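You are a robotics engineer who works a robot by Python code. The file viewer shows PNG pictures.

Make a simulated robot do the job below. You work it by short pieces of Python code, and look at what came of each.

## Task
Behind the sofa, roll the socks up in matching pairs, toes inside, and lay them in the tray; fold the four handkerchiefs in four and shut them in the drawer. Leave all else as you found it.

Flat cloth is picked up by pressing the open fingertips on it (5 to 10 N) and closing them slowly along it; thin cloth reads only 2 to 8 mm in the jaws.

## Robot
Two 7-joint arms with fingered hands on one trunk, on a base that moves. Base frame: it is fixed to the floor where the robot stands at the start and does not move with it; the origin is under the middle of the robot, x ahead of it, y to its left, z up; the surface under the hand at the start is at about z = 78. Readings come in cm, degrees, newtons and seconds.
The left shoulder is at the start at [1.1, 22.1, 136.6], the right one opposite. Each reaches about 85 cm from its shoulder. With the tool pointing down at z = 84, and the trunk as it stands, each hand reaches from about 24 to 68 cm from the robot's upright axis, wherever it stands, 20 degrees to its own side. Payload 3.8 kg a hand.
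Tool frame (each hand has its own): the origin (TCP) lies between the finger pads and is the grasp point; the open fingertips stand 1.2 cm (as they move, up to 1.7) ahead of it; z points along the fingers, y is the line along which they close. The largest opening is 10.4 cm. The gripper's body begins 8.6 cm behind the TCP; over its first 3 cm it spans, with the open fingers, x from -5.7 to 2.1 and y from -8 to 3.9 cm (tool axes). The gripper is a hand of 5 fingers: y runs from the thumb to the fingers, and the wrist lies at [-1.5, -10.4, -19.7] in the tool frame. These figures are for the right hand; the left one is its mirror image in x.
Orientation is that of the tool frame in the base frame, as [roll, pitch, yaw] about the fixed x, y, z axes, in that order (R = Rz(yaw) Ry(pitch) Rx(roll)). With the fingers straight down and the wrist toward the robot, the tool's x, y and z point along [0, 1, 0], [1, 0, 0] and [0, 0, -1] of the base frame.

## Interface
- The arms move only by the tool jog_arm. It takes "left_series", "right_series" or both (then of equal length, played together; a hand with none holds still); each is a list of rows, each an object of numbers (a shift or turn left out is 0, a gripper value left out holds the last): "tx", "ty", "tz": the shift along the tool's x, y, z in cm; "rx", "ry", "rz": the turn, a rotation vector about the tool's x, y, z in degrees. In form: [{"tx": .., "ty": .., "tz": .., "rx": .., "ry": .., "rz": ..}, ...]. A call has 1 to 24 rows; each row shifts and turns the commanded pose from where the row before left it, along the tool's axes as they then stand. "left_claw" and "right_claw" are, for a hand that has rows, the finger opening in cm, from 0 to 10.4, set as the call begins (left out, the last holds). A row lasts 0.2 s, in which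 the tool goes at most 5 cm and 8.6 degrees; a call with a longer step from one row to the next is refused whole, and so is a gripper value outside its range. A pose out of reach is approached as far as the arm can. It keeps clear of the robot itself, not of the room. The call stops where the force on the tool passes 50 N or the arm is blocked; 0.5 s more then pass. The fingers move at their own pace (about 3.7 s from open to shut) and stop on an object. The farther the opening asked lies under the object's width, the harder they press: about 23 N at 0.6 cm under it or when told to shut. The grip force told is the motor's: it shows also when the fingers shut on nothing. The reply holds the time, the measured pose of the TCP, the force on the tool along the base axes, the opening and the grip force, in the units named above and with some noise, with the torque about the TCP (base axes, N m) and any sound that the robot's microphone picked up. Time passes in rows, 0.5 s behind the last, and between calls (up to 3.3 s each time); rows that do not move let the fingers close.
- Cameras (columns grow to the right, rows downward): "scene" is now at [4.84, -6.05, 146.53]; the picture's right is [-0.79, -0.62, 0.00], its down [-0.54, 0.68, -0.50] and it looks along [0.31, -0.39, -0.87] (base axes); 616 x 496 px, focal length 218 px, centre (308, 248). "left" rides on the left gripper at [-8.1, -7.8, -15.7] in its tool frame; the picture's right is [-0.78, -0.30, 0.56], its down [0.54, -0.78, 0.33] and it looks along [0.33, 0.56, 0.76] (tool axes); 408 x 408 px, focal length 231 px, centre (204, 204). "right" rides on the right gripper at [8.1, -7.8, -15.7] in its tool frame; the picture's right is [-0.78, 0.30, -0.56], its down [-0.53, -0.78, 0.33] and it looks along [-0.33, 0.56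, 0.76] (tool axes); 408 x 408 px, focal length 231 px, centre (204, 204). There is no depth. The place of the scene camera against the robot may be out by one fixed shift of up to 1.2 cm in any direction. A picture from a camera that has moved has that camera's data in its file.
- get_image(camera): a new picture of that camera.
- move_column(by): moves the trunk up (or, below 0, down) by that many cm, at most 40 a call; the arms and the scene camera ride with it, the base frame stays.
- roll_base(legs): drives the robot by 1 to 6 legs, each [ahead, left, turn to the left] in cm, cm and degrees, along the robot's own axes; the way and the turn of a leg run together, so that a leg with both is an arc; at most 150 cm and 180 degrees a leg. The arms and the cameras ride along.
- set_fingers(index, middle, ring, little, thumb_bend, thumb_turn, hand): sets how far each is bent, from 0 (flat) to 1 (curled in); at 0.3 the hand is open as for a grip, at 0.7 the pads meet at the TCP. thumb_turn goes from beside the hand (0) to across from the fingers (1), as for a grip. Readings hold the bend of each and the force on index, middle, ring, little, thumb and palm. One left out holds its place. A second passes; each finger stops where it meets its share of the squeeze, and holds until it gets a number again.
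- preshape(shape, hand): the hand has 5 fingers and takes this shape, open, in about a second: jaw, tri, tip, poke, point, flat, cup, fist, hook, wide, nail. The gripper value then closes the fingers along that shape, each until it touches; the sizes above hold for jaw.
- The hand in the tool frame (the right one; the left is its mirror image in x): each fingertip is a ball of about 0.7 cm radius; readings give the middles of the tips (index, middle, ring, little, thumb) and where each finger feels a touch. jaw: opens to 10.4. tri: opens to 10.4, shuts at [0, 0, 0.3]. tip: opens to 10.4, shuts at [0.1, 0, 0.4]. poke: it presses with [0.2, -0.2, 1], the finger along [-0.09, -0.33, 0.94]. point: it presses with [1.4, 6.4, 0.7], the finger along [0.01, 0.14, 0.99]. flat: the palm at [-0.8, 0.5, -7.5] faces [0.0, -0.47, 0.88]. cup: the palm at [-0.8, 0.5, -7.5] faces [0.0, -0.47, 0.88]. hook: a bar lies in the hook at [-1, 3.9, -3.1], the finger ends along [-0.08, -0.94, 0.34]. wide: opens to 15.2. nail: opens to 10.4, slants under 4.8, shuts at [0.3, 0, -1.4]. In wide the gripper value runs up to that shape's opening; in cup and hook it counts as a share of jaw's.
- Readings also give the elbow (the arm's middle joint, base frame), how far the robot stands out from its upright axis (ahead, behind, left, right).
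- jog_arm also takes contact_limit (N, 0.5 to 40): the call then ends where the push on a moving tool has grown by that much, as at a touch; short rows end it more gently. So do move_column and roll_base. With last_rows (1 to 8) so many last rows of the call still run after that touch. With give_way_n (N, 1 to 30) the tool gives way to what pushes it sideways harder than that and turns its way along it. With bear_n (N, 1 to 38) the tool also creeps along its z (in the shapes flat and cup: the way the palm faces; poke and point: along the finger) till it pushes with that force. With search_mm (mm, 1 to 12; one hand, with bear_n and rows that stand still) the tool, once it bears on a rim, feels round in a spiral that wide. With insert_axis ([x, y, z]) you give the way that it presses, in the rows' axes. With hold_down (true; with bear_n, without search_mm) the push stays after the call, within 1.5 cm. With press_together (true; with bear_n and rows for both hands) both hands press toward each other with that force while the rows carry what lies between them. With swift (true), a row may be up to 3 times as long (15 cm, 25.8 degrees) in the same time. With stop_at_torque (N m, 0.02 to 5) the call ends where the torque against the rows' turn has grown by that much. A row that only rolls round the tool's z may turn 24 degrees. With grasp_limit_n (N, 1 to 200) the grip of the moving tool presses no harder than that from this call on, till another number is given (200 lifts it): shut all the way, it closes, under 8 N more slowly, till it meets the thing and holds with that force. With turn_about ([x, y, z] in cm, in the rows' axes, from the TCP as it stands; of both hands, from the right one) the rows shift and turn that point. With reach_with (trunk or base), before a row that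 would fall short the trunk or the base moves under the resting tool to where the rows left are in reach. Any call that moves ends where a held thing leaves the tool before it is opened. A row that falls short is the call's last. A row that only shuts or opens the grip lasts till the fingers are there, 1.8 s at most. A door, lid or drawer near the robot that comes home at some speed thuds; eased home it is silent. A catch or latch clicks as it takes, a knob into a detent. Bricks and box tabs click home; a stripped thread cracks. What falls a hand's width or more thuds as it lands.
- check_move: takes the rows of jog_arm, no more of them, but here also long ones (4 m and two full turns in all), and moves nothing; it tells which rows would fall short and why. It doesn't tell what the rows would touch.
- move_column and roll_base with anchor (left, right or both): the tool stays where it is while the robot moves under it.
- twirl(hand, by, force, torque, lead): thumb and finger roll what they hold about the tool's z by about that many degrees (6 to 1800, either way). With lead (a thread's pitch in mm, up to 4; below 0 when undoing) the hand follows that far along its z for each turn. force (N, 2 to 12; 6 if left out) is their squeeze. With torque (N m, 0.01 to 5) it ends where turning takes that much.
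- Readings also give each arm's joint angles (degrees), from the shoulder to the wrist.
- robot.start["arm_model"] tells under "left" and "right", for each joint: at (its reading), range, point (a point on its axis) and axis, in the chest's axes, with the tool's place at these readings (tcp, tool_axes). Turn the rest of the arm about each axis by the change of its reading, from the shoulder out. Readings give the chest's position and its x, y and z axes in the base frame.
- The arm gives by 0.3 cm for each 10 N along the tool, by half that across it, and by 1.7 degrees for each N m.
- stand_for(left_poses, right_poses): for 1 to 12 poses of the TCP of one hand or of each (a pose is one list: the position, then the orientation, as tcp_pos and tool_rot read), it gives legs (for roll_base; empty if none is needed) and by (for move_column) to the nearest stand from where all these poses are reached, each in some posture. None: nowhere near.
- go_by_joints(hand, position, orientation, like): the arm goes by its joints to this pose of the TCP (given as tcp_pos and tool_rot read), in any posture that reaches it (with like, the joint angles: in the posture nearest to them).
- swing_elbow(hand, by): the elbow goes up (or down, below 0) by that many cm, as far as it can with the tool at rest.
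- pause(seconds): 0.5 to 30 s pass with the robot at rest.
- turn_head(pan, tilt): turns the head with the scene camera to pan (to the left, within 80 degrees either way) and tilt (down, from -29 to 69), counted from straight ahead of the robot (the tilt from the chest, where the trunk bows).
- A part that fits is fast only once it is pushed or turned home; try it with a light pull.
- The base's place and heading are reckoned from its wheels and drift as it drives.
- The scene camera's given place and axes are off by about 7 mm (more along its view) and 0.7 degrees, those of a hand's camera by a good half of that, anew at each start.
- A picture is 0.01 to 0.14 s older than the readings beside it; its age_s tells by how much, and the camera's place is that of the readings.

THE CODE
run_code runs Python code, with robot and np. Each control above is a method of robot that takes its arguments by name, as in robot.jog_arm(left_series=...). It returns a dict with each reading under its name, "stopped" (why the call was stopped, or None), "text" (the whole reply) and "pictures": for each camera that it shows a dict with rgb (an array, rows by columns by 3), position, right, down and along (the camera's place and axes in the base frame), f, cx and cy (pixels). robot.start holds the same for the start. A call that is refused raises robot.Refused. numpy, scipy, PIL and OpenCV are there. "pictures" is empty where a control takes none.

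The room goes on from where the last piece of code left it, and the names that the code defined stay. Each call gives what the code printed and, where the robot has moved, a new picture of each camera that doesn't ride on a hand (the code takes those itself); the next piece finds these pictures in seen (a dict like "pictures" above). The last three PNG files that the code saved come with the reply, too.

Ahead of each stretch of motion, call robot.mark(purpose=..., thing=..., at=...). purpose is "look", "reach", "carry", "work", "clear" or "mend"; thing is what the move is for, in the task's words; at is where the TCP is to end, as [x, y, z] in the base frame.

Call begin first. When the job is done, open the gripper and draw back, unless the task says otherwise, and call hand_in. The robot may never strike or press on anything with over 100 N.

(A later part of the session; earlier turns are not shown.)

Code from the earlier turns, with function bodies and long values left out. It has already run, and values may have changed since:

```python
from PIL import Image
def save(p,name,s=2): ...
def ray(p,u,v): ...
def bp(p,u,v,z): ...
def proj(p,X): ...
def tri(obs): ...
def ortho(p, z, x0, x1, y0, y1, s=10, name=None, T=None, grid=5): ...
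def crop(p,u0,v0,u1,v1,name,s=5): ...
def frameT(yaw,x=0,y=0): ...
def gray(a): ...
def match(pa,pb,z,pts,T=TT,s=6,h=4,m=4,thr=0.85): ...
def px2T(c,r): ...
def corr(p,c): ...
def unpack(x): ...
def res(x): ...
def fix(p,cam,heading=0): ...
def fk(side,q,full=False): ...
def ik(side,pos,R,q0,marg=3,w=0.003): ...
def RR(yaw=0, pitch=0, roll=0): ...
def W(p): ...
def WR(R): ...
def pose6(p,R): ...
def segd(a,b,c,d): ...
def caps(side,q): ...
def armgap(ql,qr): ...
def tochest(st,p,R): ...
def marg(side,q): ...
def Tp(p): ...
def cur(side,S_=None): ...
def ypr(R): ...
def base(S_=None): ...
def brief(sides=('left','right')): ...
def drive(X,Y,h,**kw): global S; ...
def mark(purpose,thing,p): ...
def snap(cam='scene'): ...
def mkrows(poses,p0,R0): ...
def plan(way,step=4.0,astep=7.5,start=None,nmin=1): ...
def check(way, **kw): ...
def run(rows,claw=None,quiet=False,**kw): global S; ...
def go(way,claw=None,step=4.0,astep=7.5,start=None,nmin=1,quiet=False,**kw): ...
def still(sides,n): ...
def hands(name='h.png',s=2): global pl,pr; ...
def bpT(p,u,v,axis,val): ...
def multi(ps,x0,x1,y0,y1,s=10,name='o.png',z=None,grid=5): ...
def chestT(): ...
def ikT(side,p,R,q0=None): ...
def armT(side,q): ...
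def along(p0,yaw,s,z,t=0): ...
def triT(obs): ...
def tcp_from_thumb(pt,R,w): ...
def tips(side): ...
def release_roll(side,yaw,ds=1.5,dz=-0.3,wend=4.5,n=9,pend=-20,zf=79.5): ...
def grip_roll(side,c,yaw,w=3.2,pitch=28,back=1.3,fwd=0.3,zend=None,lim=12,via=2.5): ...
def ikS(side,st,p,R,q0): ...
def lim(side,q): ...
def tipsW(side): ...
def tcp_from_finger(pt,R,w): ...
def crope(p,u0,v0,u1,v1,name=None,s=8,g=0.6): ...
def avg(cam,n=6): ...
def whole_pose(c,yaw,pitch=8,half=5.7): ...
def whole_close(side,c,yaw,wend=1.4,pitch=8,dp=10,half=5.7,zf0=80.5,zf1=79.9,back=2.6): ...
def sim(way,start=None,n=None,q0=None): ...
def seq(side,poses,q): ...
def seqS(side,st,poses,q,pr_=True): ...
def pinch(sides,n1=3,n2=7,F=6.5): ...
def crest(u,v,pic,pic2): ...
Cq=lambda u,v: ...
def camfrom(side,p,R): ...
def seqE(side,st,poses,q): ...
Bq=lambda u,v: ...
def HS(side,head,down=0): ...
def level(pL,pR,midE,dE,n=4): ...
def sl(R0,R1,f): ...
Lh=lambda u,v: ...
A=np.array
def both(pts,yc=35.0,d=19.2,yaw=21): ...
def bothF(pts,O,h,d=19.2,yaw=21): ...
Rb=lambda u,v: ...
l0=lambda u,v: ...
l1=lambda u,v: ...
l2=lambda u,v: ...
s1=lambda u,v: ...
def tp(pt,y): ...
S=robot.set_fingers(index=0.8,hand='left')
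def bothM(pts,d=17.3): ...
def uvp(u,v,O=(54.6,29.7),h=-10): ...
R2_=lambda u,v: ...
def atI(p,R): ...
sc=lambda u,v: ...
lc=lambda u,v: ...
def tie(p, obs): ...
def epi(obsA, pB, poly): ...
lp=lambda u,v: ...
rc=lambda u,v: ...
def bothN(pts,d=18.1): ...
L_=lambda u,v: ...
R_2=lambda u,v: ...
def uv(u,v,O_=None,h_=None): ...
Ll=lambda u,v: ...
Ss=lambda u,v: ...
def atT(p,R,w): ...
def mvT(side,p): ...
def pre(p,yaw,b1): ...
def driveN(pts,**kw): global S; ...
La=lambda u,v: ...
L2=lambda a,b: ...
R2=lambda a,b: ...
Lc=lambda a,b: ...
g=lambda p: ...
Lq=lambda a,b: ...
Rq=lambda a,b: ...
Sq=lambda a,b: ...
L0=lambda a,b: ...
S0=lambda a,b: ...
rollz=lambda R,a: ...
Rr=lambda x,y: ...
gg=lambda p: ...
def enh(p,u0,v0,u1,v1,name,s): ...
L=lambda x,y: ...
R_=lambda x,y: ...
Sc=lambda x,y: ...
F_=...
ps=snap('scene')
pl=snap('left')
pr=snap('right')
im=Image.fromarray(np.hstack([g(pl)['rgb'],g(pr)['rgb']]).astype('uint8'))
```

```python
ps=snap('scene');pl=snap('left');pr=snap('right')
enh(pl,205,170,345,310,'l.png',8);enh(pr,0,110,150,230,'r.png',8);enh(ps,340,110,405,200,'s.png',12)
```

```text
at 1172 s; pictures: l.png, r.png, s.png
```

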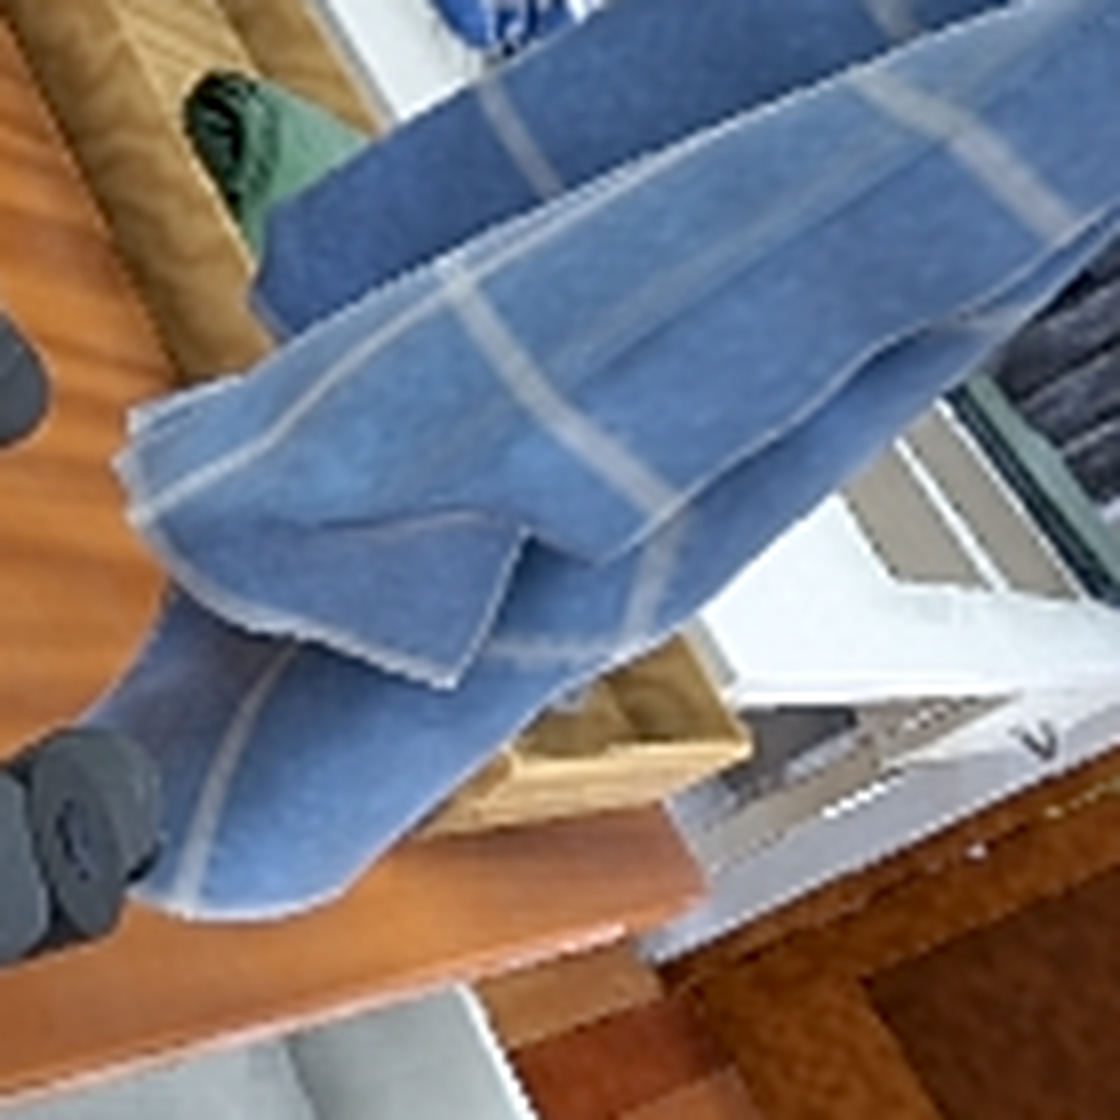

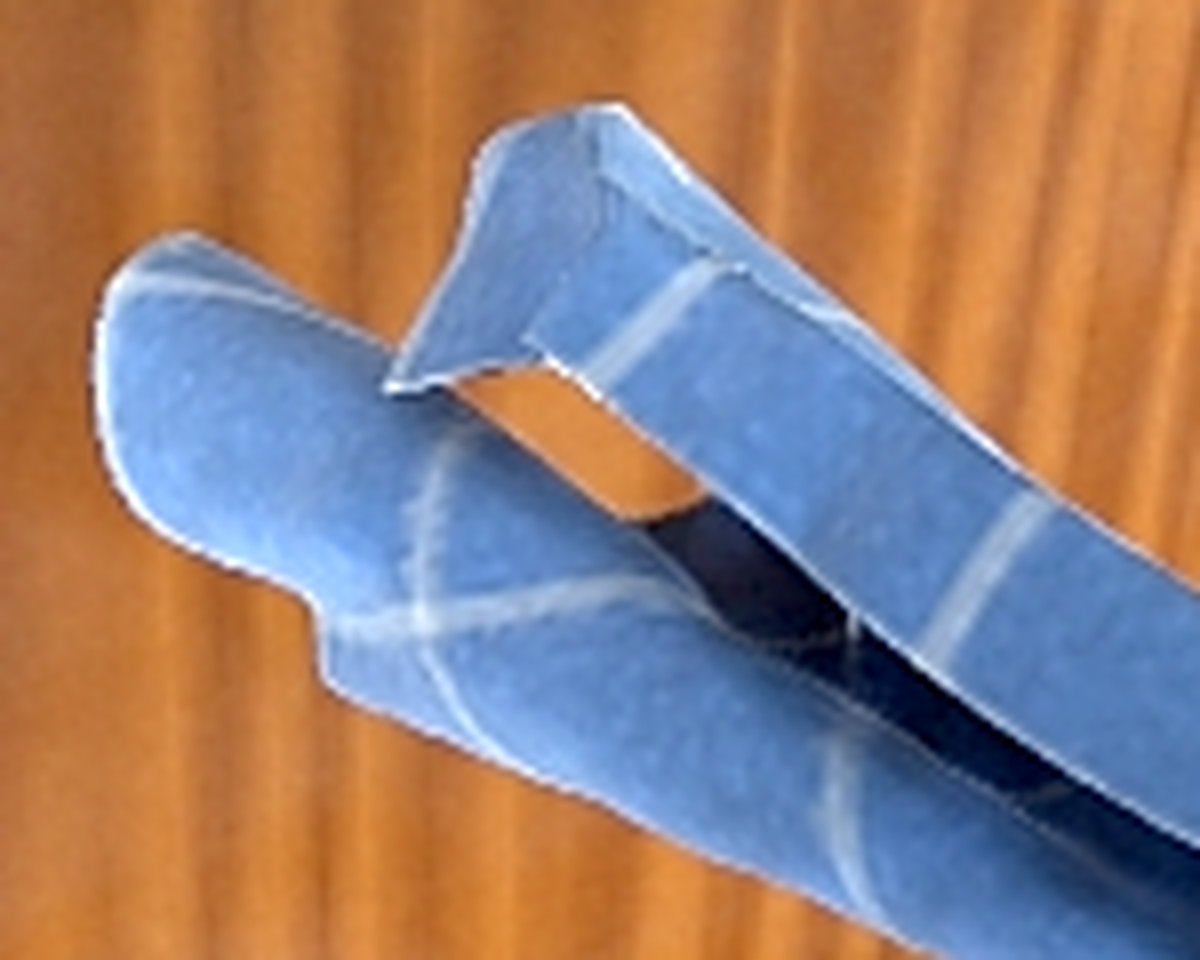

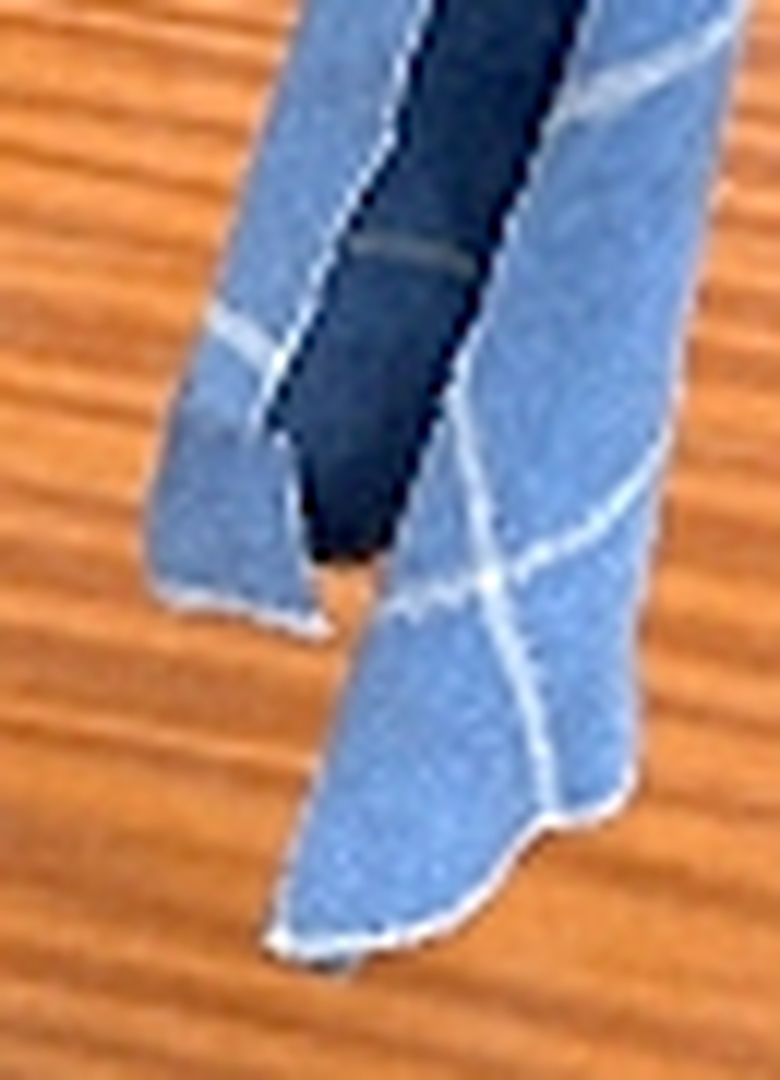

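```python
L=lambda x,y:(pl,205+x/8,170+y/8);R_=lambda x,y:(pr,x/8,110+y/8);Sc=lambda x,y:(ps,340+x/12,110+y/12)
F_={'T':[L(452,686),R_(385,390),Sc(330,630)],'h1_18':[L(668,508),R_(595,385),Sc(280,362)],'h1_19':[L(598,565),R_(528,342),Sc(255,432)],'crease_h1':[L(523,530),R_(545,360),Sc(285,440)],
'h2_3':[L(255,628),R_(472,190),Sc(170,600)],'h2_6':[L(140,515),R_(585,110)],'h1_12':[L(1068,235),R_(930,665)],'c':[L(632,645),R_(422,622),Sc(490,578)],'b':[L(185,910),R_(122,290),Sc(272,940)],'c2':[L(490,650),R_(465,425),Sc(385,610)]}
for k,v in F_.items(): print(k,triT(v),triT(v[:2]) if len(v)>2 else '',triT([v[0],v[2]]) if len(v)>2 else '')
q=np.array(S['left_joint angles'],float)
for hd in (-60,-40,-20,0,15):
    w={'left':[(A([24,1,96]),HS('left',min(hd,-50),5)),(A([30.5,-6,95.5]),HS('left',hd,0))]};print(hd);Q=sim(w,n=30);print(robot.check_move(left_series=plan(w,8,12)['left'])['text'][:130])
```

```text
T (array([30.18, -7.42, 93.68]), np.float64(1.6)) (array([30.21, -7.48, 93.67]), np.float64(1.8)) (array([30.28, -7.39, 93.67]), np.float64(0.8))
h1_18 (array([30.36, -5.59, 98.53]), np.float64(1.2)) (array([30.41, -5.7 , 98.5 ]), np.float64(1.3)) (array([30.42, -5.51, 98.53]), np.float64(0.7))
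h1_19 (array([30.17, -5.45, 97.35]), np.float64(1.2)) (array([30.22, -5.59, 97.29]), np.float64(1.4)) (array([30.22, -5.35, 97.35]), np.float64(0.7))
crease_h1 (array([31.07, -5.96, 96.49]), np.float64(4.1)) (array([31.13, -6.16, 96.33]), np.float64(3.8)) (array([31.32, -5.87, 96.49]), np.float64(0.6))
h2_3 (array([31.72, -4.71, 92.56]), np.float64(3.1)) (array([31.9 , -5.14, 92.26]), np.float64(2.2)) (array([31.8 , -4.45, 92.59]), np.float64(1.1))
h2_6 (array([33.79, -3.98, 91.86]), np.float64(4.3))  
h1_12 (array([ 30.99,  -6.74, 104.38]), np.float64(0.7))  
c (array([29.81, -9.83, 95.62]), np.float64(1.8)) (array([29.86, -9.93, 95.63]), np.float64(1.9)) (array([29.89, -9.77, 95.6 ]), np.float64(1.2))
b (array([29.35, -8.  , 87.07]), np.float64(2.2)) (array([29.48, -8.34, 86.89]), np.float64(1.9)) (array([29.41, -7.82, 87.08]), np.float64(1.7))
c2 (array([30.69, -8.07, 94.08]), np.float64(2.2)) (array([30.61, -7.66, 94.49]), np.float64(0.5)) (array([30.61, -8.25, 94.09]), np.float64(1.3))
-60
 0 l [28.  4. 95.] e0.0 17j5 [ 24  63 -36 108 147 -19  -5] gap 16.7
 7 l [30. -6. 96.] e0.0 23j5 [ 17  35 -40 116 141  26 -20] gap 11.7
every row is in reach
left fingertips at the last pose, as now bent (base frame): [[28.9, -16.0, 96.2], [29.0, -16.0, 94.5], [29.0
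-40
 0 l [28.  4. 95.] e0.0 18j5 [ 24  62 -36 108 146 -19  -5] gap 16.6
 8 l [31. -6. 96.] e0.0 28j4 [ 13  21 -43 116 123  48 -20] gap 12.7
every row is in reach
left fingertips at the last pose, as now bent (base frame): [[28.8, -15.2, 96.2], [28.9, -15.1, 94.5], [28.7
-20
 0 l [29.  4. 95.] e0.0 18j5 [ 26  62 -37 107 146 -19  -4] gap 16.7
10 l [30. -6. 96.] e0.0 30j2 [ 14   7 -48 108 107  68 -18] gap 13.2
every row is in reach
left fingertips at the last pose, as now bent (base frame): [[28.4, -14.4, 96.2], [28.5, -14.4, 94.5], [28.2
0
 0 l [29.  4. 95.] e0.0 19j5 [ 27  61 -38 106 145 -19  -4] gap 16.5
12 l [30. -6. 96.] e0.0 17j2 [ 20  -6 -49  92  96  88 -15] gap 13.2
every row is in reach
left fingertips at the last pose, as now bent (base frame): [[27.8, -13.9, 96.1], [27.8, -13.9, 94.4], [27.4
15
 0 l [29.  4. 95.] e0.0 19j5 [ 27  61 -39 106 145 -19  -3] gap 16.4
14 l [30. -6. 96.] e0.0 6j2 [ 26 -17 -47  76  91 101 -11] gap 13.1
every row is in reach
left fingertips at the last pose, as now bent (base frame): [[27.2, -13.7, 96.1], [27.2, -13.6, 94.4], [26.8
at 1172 s; pictures: scene
```

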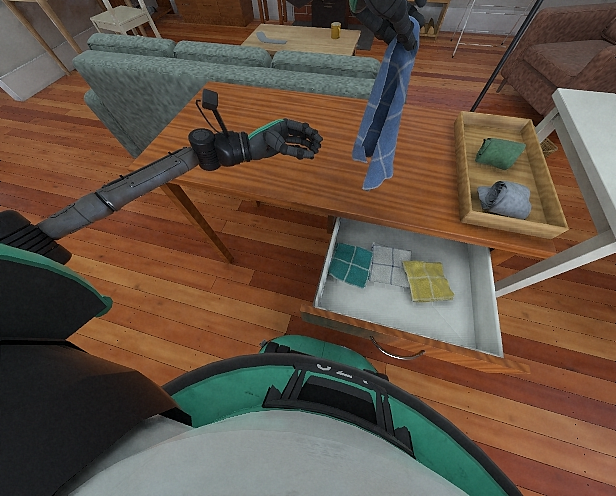

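```python
Rg=HS('left',-8,0)
way={'left':[(A([26.5,2.5,96.5]),HS('left',-55,5)),(A([26.3,-3.0,98]),Rg)],'right':[(A([33.5,-8.5,112.3]),RR(29,-20,-50)),(A([33.5,-8.5,112.3]),RR(22,-17,-54))]}
Q=sim(way,n=3);r=plan(way);print(robot.check_move(left_series=r['left'],right_series=r['right'])['text'][:100])
Q2=sim({'left':[(A([31.5,-2.8,98]),Rg),(A([31.8,-5,98]),Rg),(A([31.8,-5,94.3]),Rg)]},start={'left':way['left'][-1]},q0=Q,n=1)
```

```text
0 l [30.  4. 95.] e0.0 19j5 [ 28  60 -39 104 145 -20  -3] r [ 34.  -8. 112.] e0.0 22j6 [122   6 -97  77  72 -93  10] gap 16.3
 3 l [27.  3. 96.] e0.0 19j4 [ 11  62 -33 125 144  16  -5] r [ 34.  -8. 112.] e0.0 20j6 [122   4 -98  76  70 -95  13] gap 12.7
 6 l [26.  2. 97.] e0.0 12j4 [  8  46 -39 132 136  48 -16] r [ 34.  -8. 112.] e0.0 18j6 [ 122    2 -100   75   69  -97   15] gap 11.0
 9 l [26. -1. 98.] e0.0 19j4 [ 11  22 -48 125 116  72 -22] r [ 34.  -8. 112.] e0.0 17j6 [ 122    0 -101   74   68  -98   18] gap 12.7
11 l [26. -3. 98.] e0.0 29j6 [ 14   7 -53 113 103  86 -21] r [ 34.  -8. 112.] e0.0 16j6 [ 122   -1 -102   73   68  -99   19] gap 12.8
every row is in reach
left fingertips at the last pose, as now bent (base frame): [[25.1, -9.9, 98.7
 0 l [31. -3. 98.] e0.0 28j2 [ 19   5 -49 107 106  82 -20] gap 11.0
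 1 l [32. -5. 98.] e0.0 25j2 [ 22   2 -50 102 106  82 -20] gap 10.4
 2 l [32. -5. 94.] e0.0 25j2 [ 21   2 -51  97 104  82 -13] gap 14.0
 2 l [32. -5. 94.] e0.0 25j2 [ 21   2 -51  97 104  82 -13] gap 14.0
at 1172 s; pictures: scene
```

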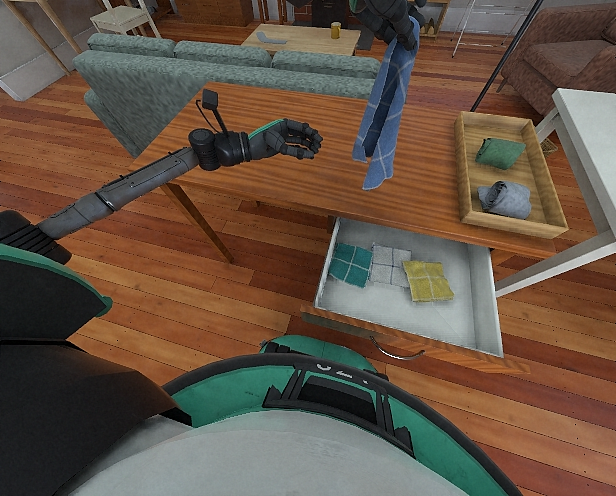

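```python
mark('mend','blue handkerchief',(31.3,-5.5,94.4))
go(way,claw={'left':5.8},step=2.5,astep=7.5)
print(S['right_fingertips'][4]);print(tips('left').round(2))
ps=snap('scene');pl=snap('left');pr=snap('right')
enh(pl,150,130,380,360,'l.png',5);enh(pr,0,60,190,230,'r.png',6);enh(ps,325,100,415,200,'s.png',11)
```

```text
t 1175.4 stopped: None base [-23.   -8.2   0.3] chest [-22.1  -8.2 116.6] bow 7.2
  left [26.26 -3.01 98.07] ypr [ 81.7  -0.2 -90.1] F [-0.2 -0.7 -0.1] w 5.65 g 0.1 ff [0.0, 0.1, 0.0, 0.1, 0.0, 0.0] q [18, 10, -56, 114, 106, 90, -20]
  right [ 33.57  -8.46 112.25] ypr [ 22.1 -17.2 -54. ] F [0.2 0.2 0.1] w 0.0 g 13.1 ff [0.1, 0.0, 0.1, 0.1, 0.0, 0.0] q [123, -1, -102, 73, 68, -99, 19]
  ! left joints allow a turn about the tool's z of: [190.0, -80.0]
  ! right joints allow a turn about the tool's z of: [70.0, -60.0]
[0.01, -0.55, 0.29]
[[27.21  0.46 98.69]
 [27.25  0.38 97.  ]
 [26.72  0.55 95.32]
 [25.67  0.97 93.79]
 [25.95 -6.78 98.03]]
at 1175 s; pictures: scene, l.png, r.png, s.png
```

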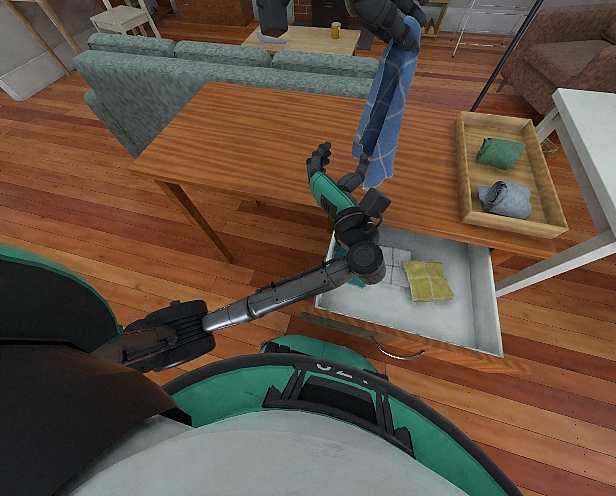

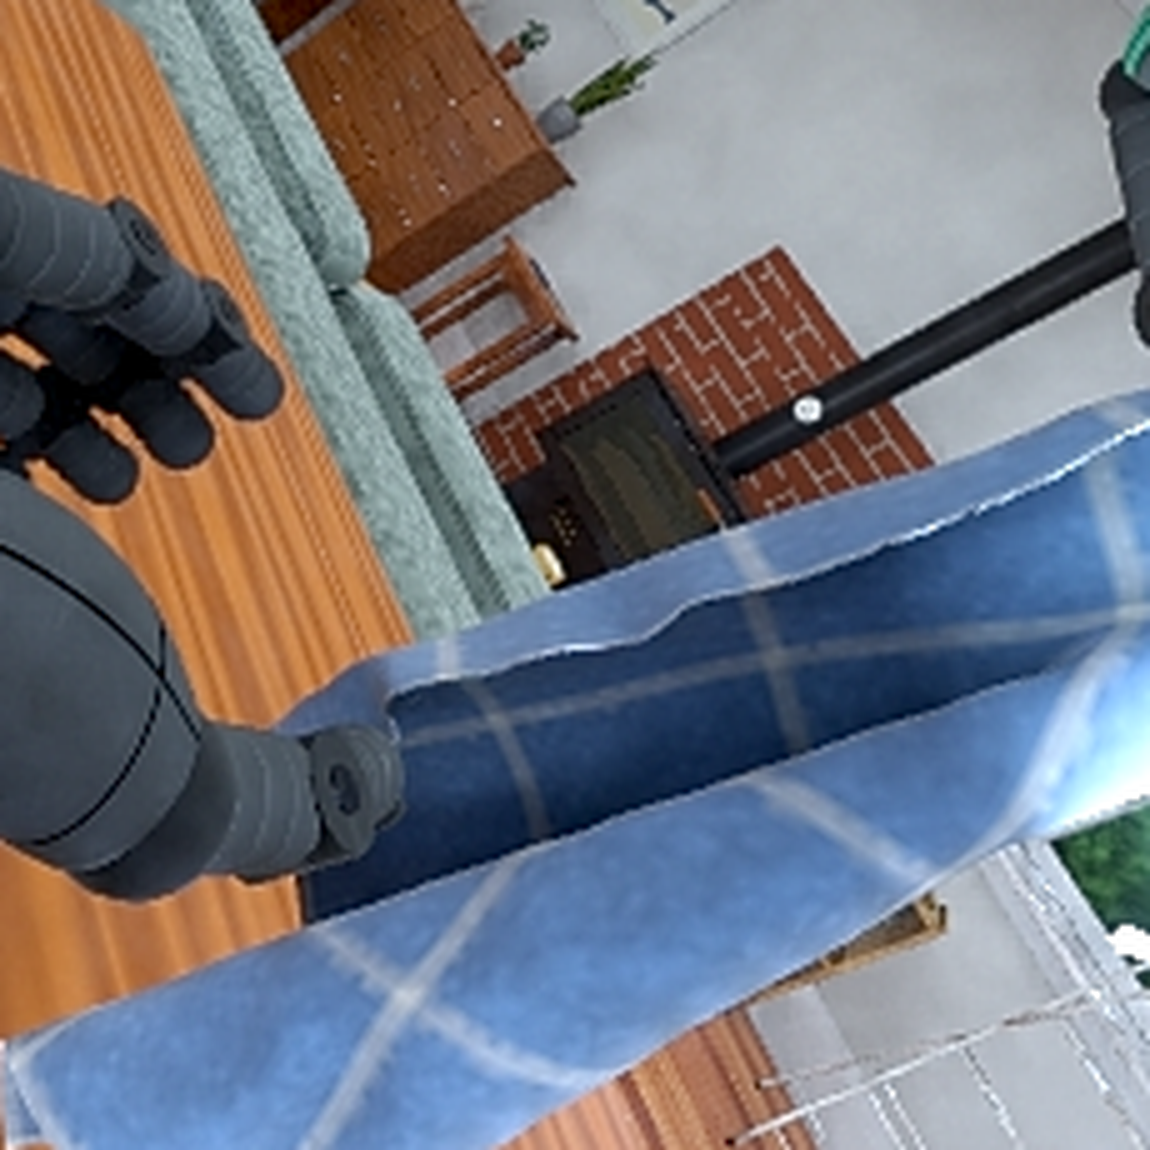

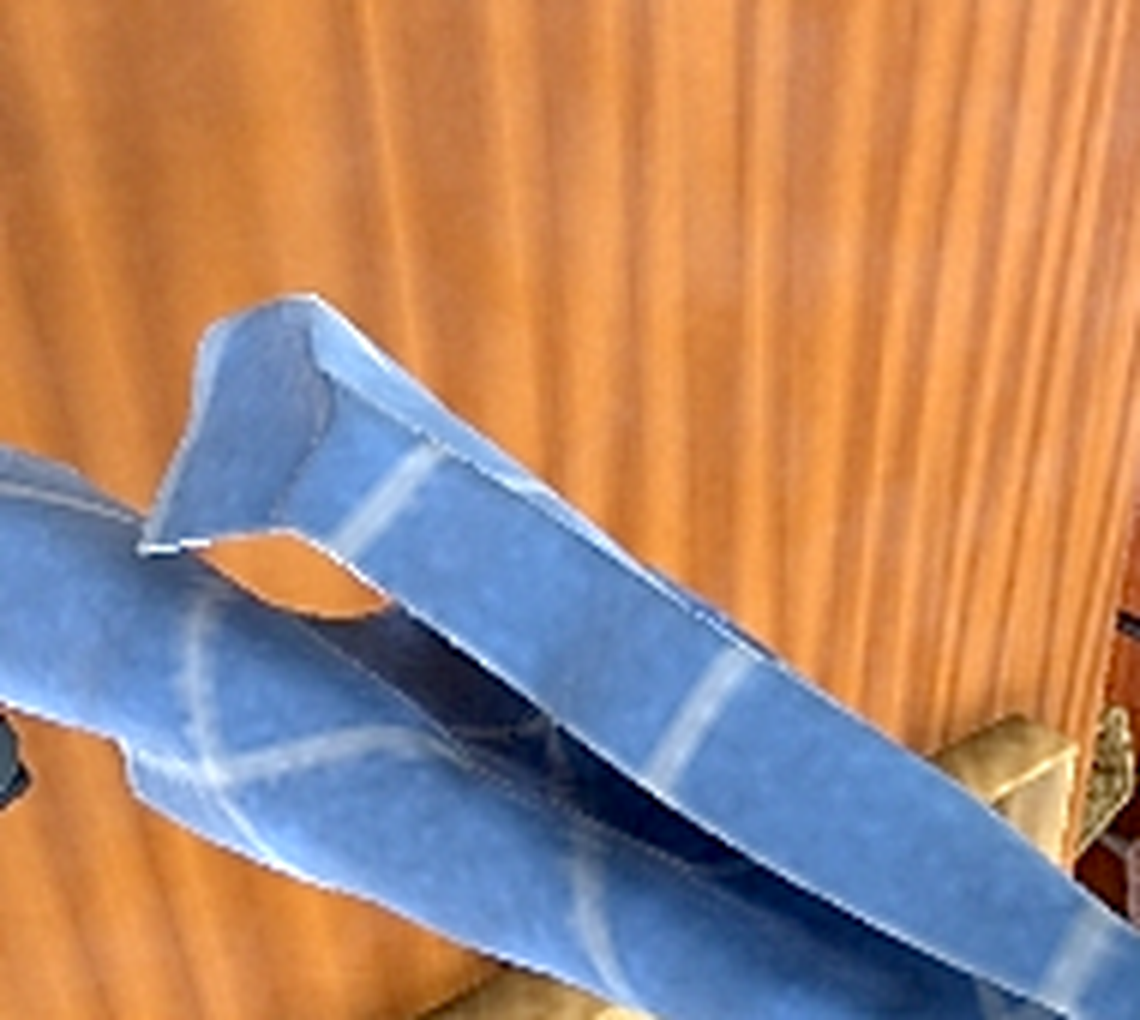

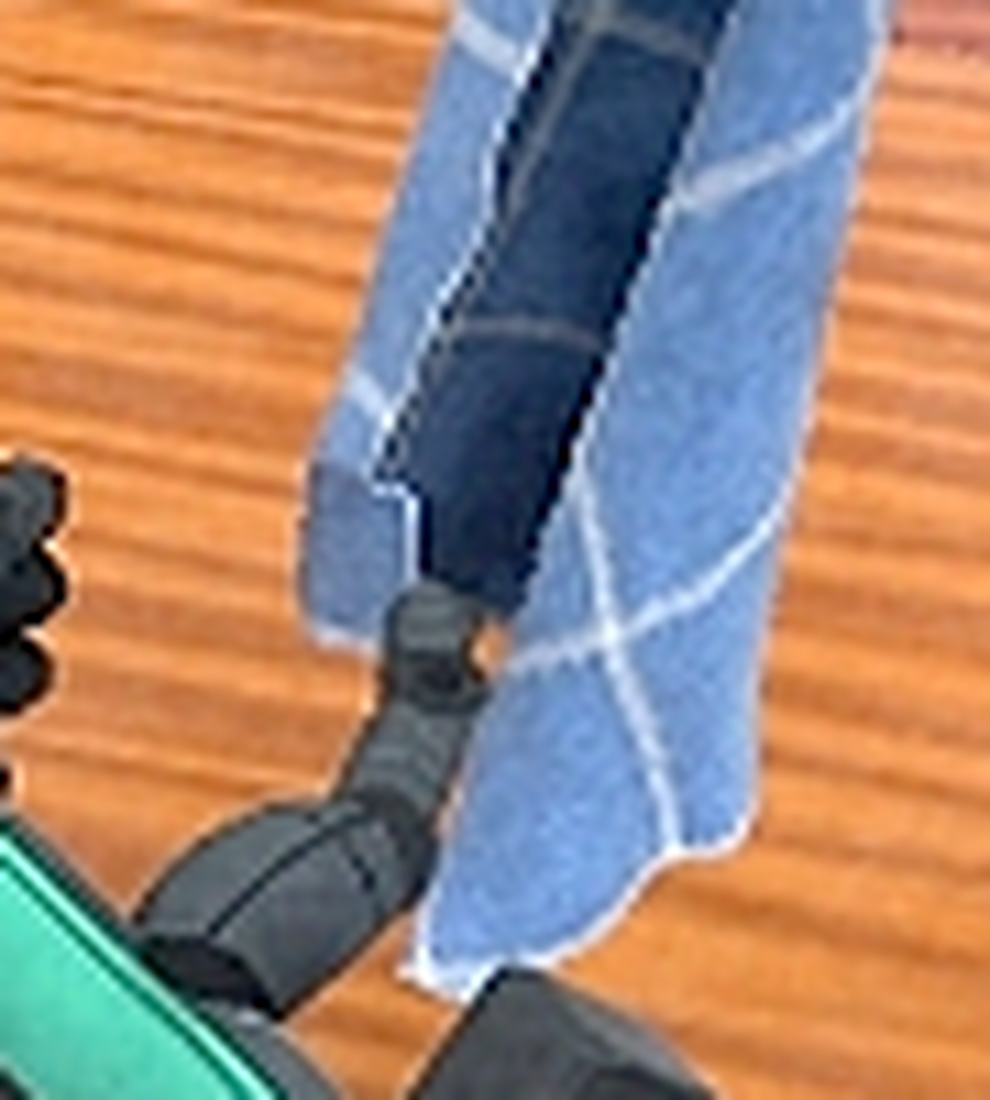

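```python
L=lambda x,y:(pl,150+x/5,130+y/5);R_=lambda x,y:(pr,x/6,60+y/6);Sc=lambda x,y:(ps,325+x/11,100+y/11)
F_={'h1_18':[L(455,678),R_(342,560),Sc(392,425)],'h1_19':[L(388,700),R_(275,515),Sc(378,480)],'crease_h1':[L(395,742),R_(285,532),Sc(412,492)],'c':[L(405,1000),R_(212,780),Sc(612,635)],'c2':[L(315,930),R_(205,590),Sc(505,670)],'c3':[L(520,858),R_(420,735),Sc(580,470)],'h1_12':[L(745,590),R_(652,795),Sc(520,75)],
'ip':[L(340,790),Sc(440,680)],'mcp':[L(190,790),Sc(380,820)],'tip':[L(370,770),Sc(428,622)]}
for k,v in F_.items(): print(k,triT(v),triT(v[:2]) if len(v)>2 else '',triT([v[0],v[2]]) if len(v)>2 else '')
print([bpT(*R_(142,550),2,z).round(1) for z in (93,93.5,94)],[bpT(*R_(205,350),2,z).round(1) for z in (92,92.5)],triT([R_(205,350),Sc(318,632)]))
```

```text
h1_18 (array([30.89, -5.1 , 98.46]), np.float64(1.4)) (array([30.96, -5.23, 98.45]), np.float64(0.4)) (array([31.01, -5.06, 98.37]), np.float64(1.7))
h1_19 (array([30.83, -4.96, 97.16]), np.float64(1.2)) (array([30.84, -5.05, 97.07]), np.float64(0.0)) (array([31.68, -4.86, 96.69]), np.float64(0.4))
crease_h1 (array([31.21, -5.59, 96.72]), np.float64(1.7)) (array([31.22, -5.67, 96.62]), np.float64(1.0)) (array([32.09, -5.55, 96.27]), np.float64(0.7))
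c (array([29.77, -9.78, 95.62]), np.float64(1.3)) (array([29.82, -9.88, 95.59]), np.float64(0.9)) (array([29.98, -9.75, 95.43]), np.float64(0.9))
c2 (array([31.39, -8.07, 93.29]), np.float64(1.6)) (array([31.42, -8.1 , 93.33]), np.float64(1.0)) (array([30.7 , -8.08, 93.78]), np.float64(1.0))
c3 (array([31.78, -8.54, 97.76]), np.float64(3.3)) (array([31.91, -8.63, 97.88]), np.float64(1.4)) (array([30.52, -8.43, 98.27]), np.float64(1.2))
h1_12 (array([ 31.38,  -6.07, 104.12]), np.float64(3.0)) (array([ 31.43,  -6.28, 104.  ]), np.float64(2.1)) (array([ 32.39,  -5.91, 103.74]), np.float64(1.2))
ip (array([24.26, -6.78, 98.6 ]), np.float64(2.0))  
mcp (array([21.58, -6.32, 98.02]), np.float64(3.3))  
tip (array([26.13, -6.45, 98.23]), np.float64(2.3))  
[array([30.7, -7.2, 93. ]), array([30.5, -7. , 93.5]), array([30.3, -6.7, 94. ])] [array([32.7, -4.6, 92. ]), array([32.5, -4.4, 92.5])] (array([32.36, -4.27, 92.67]), np.float64(0.8))
at 1175 s; pictures: none, as the robot has not moved
```

```python
way={'left':[mvT('left',(30,-7.0,98.2)),mvT('left',(32.3,-7.6,98.2)),mvT('left',(32.4,-9.3,97.2)),mvT('left',(32.4,-9.6,94.2))]}
go(way,step=1.1)
print(tips('left').round(2))
ps=snap('scene');pl=snap('left');pr=snap('right')
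enh(pl,150,170,320,340,'l.png',6);enh(pr,0,70,150,240,'r.png',7);enh(ps,335,100,425,200,'s.png',11)
```

```text
t 1178.0 stopped: None base [-23.   -8.2   0.3] chest [-22.   -8.2 116.5] bow 7.3
  left [32.74 -5.83 94.14] ypr [ 81.6  -0.1 -90.1] F [-0.6 -0.8 -0.2] w 5.65 g 0.0 ff [0.0, 0.0, 0.0, 0.0, 0.0, 0.0] q [25, 3, -54, 94, 108, 84, -12]
  ! left joints allow a turn about the tool's z of: [170.0, -90.0]
[[33.7  -2.37 94.77]
 [33.74 -2.44 93.08]
 [33.2  -2.27 91.4 ]
 [32.16 -1.84 89.86]
 [32.42 -9.6  94.09]]
at 1179 s; pictures: scene, l.png, r.png, s.png
```

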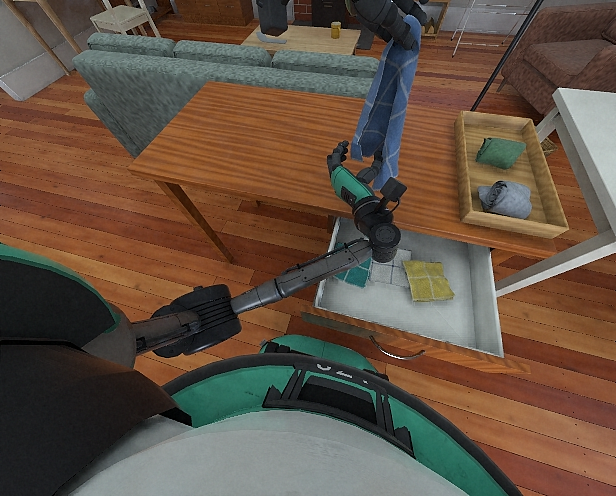

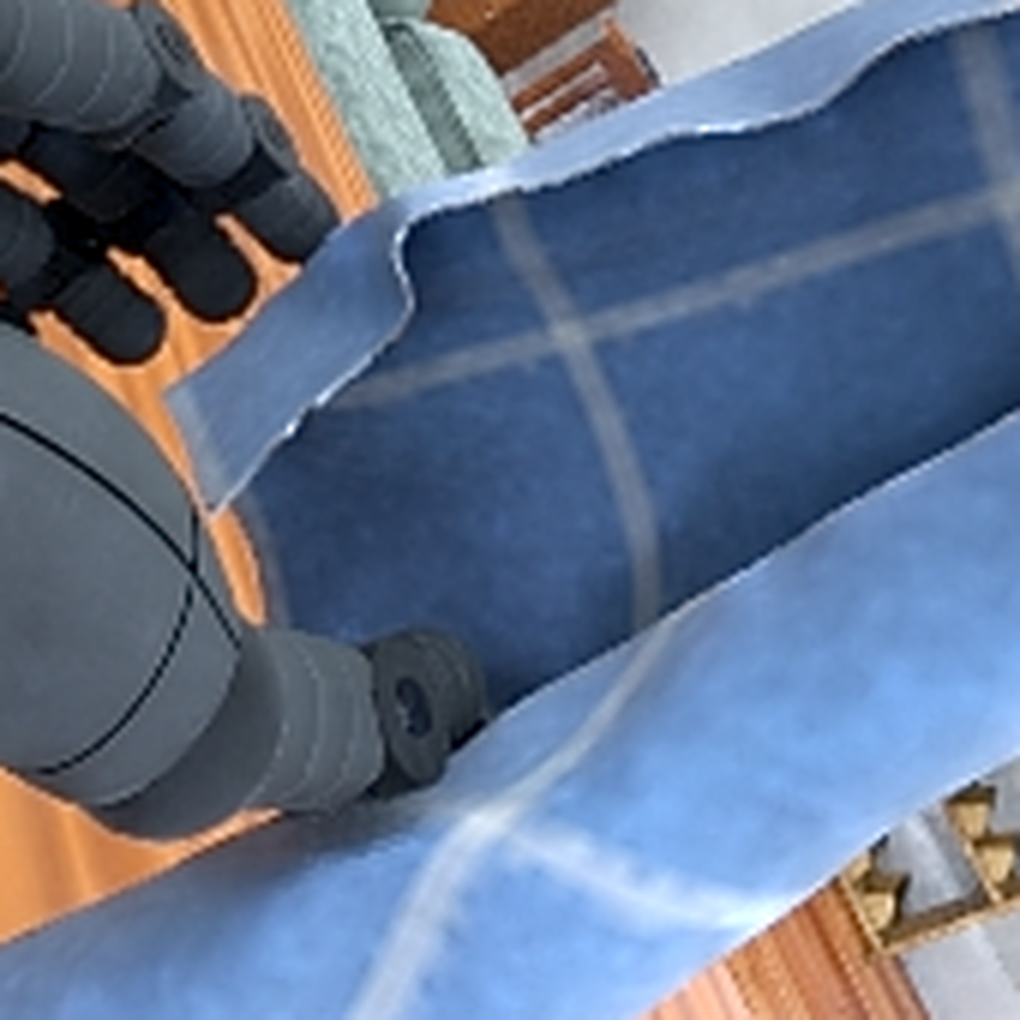

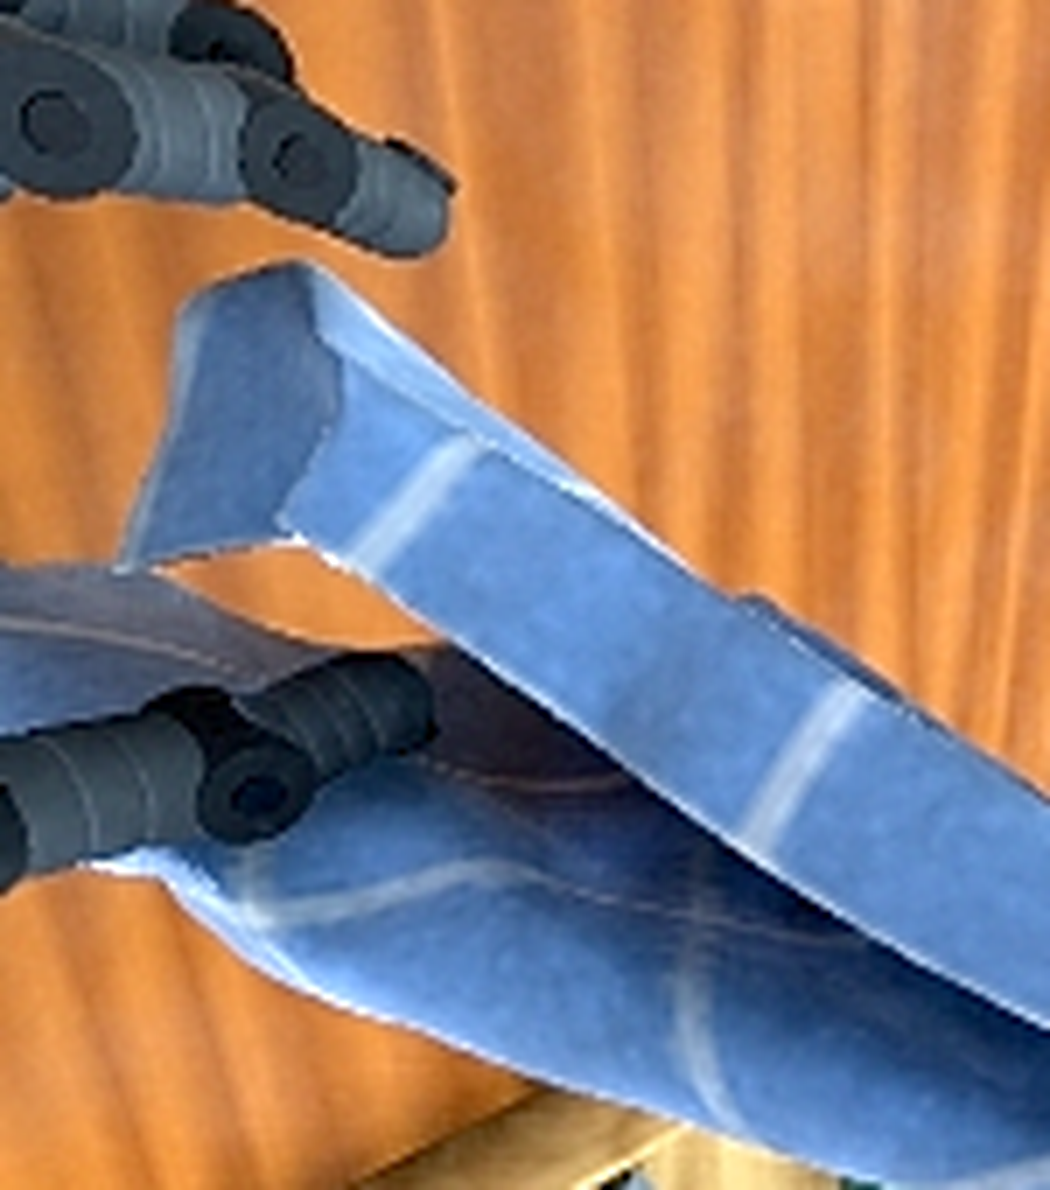

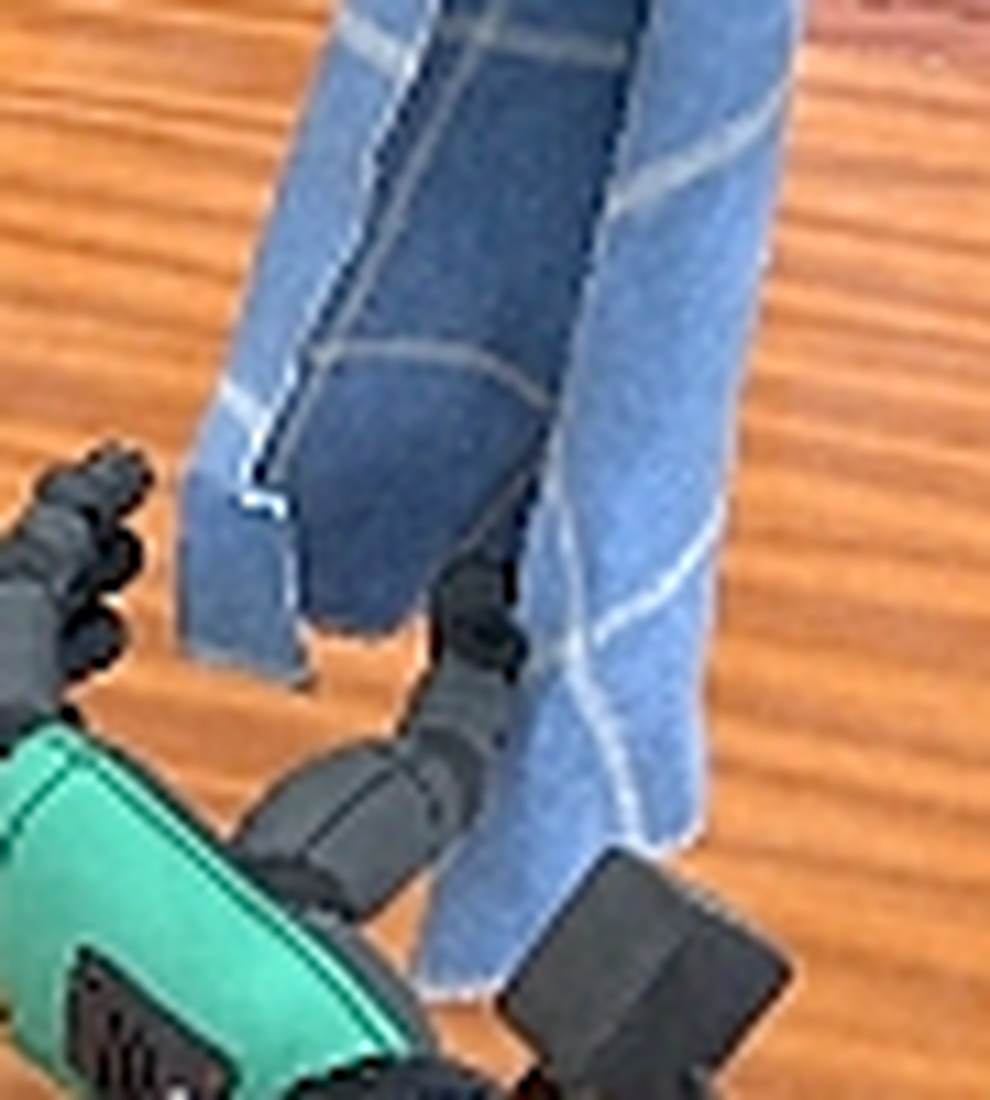

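```python
L=lambda x,y:(pl,150+x/6,170+y/6);R_=lambda x,y:(pr,x/7,70+y/7);Sc=lambda x,y:(ps,335+x/11,100+y/11)
for k,v in {'T':[L(215,510),R_(120,570),Sc(305,685)],'h2_3':[L(168,400),R_(180,315),Sc(185,650)],'cr':[L(412,305),R_(290,540),Sc(285,505)],'th':[L(440,685),R_(385,700),Sc(472,590)]}.items(): print(k,triT(v),triT(v[:2]))
P,R=cur('left')
go({'left':[(A([32.3,-5.1,94.45]),R)]},claw={'left':1.7},nmin=8)
print(tips('left').round(2))
ps=snap('scene');pl=snap('left');pr=snap('right')
enh(pl,150,170,320,340,'l.png',6);enh(pr,0,70,150,240,'r.png',7);enh(ps,335,100,425,200,'s.png',11)
```

```text
T (array([29.94, -6.63, 93.72]), np.float64(1.9)) (array([29.97, -6.78, 93.75]), np.float64(0.6))
h2_3 (array([32.02, -4.1 , 92.32]), np.float64(2.2)) (array([32.02, -4.24, 92.33]), np.float64(1.7))
cr (array([30.78, -5.39, 96.75]), np.float64(2.6)) (array([30.78, -5.47, 96.73]), np.float64(2.4))
th (array([32.64, -9.29, 94.28]), np.float64(1.7)) (array([32.68, -9.38, 94.3 ]), np.float64(0.8))
t 1180.9 stopped: None base [-23.   -8.2   0.3] chest [-22.   -8.2 116.5] bow 7.3
  left [32.25 -5.13 94.47] ypr [ 81.6  -0.2 -90.1] F [-0.2 -0.9 -0.2] w 1.08 g 2.3 ff [0.0, 0.0, 0.0, 0.0, 0.0, 0.0] q [24, 4, -54, 97, 108, 84, -13]
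  ! left joints allow a turn about the tool's z of: [170.0, -90.0]
[[32.73 -4.18 95.06]
 [32.71 -3.92 93.35]
 [32.41 -4.37 91.8 ]
 [31.3  -3.92 90.15]
 [32.38 -6.01 94.54]]
at 1181 s; pictures: scene, l.png, r.png, s.png
```

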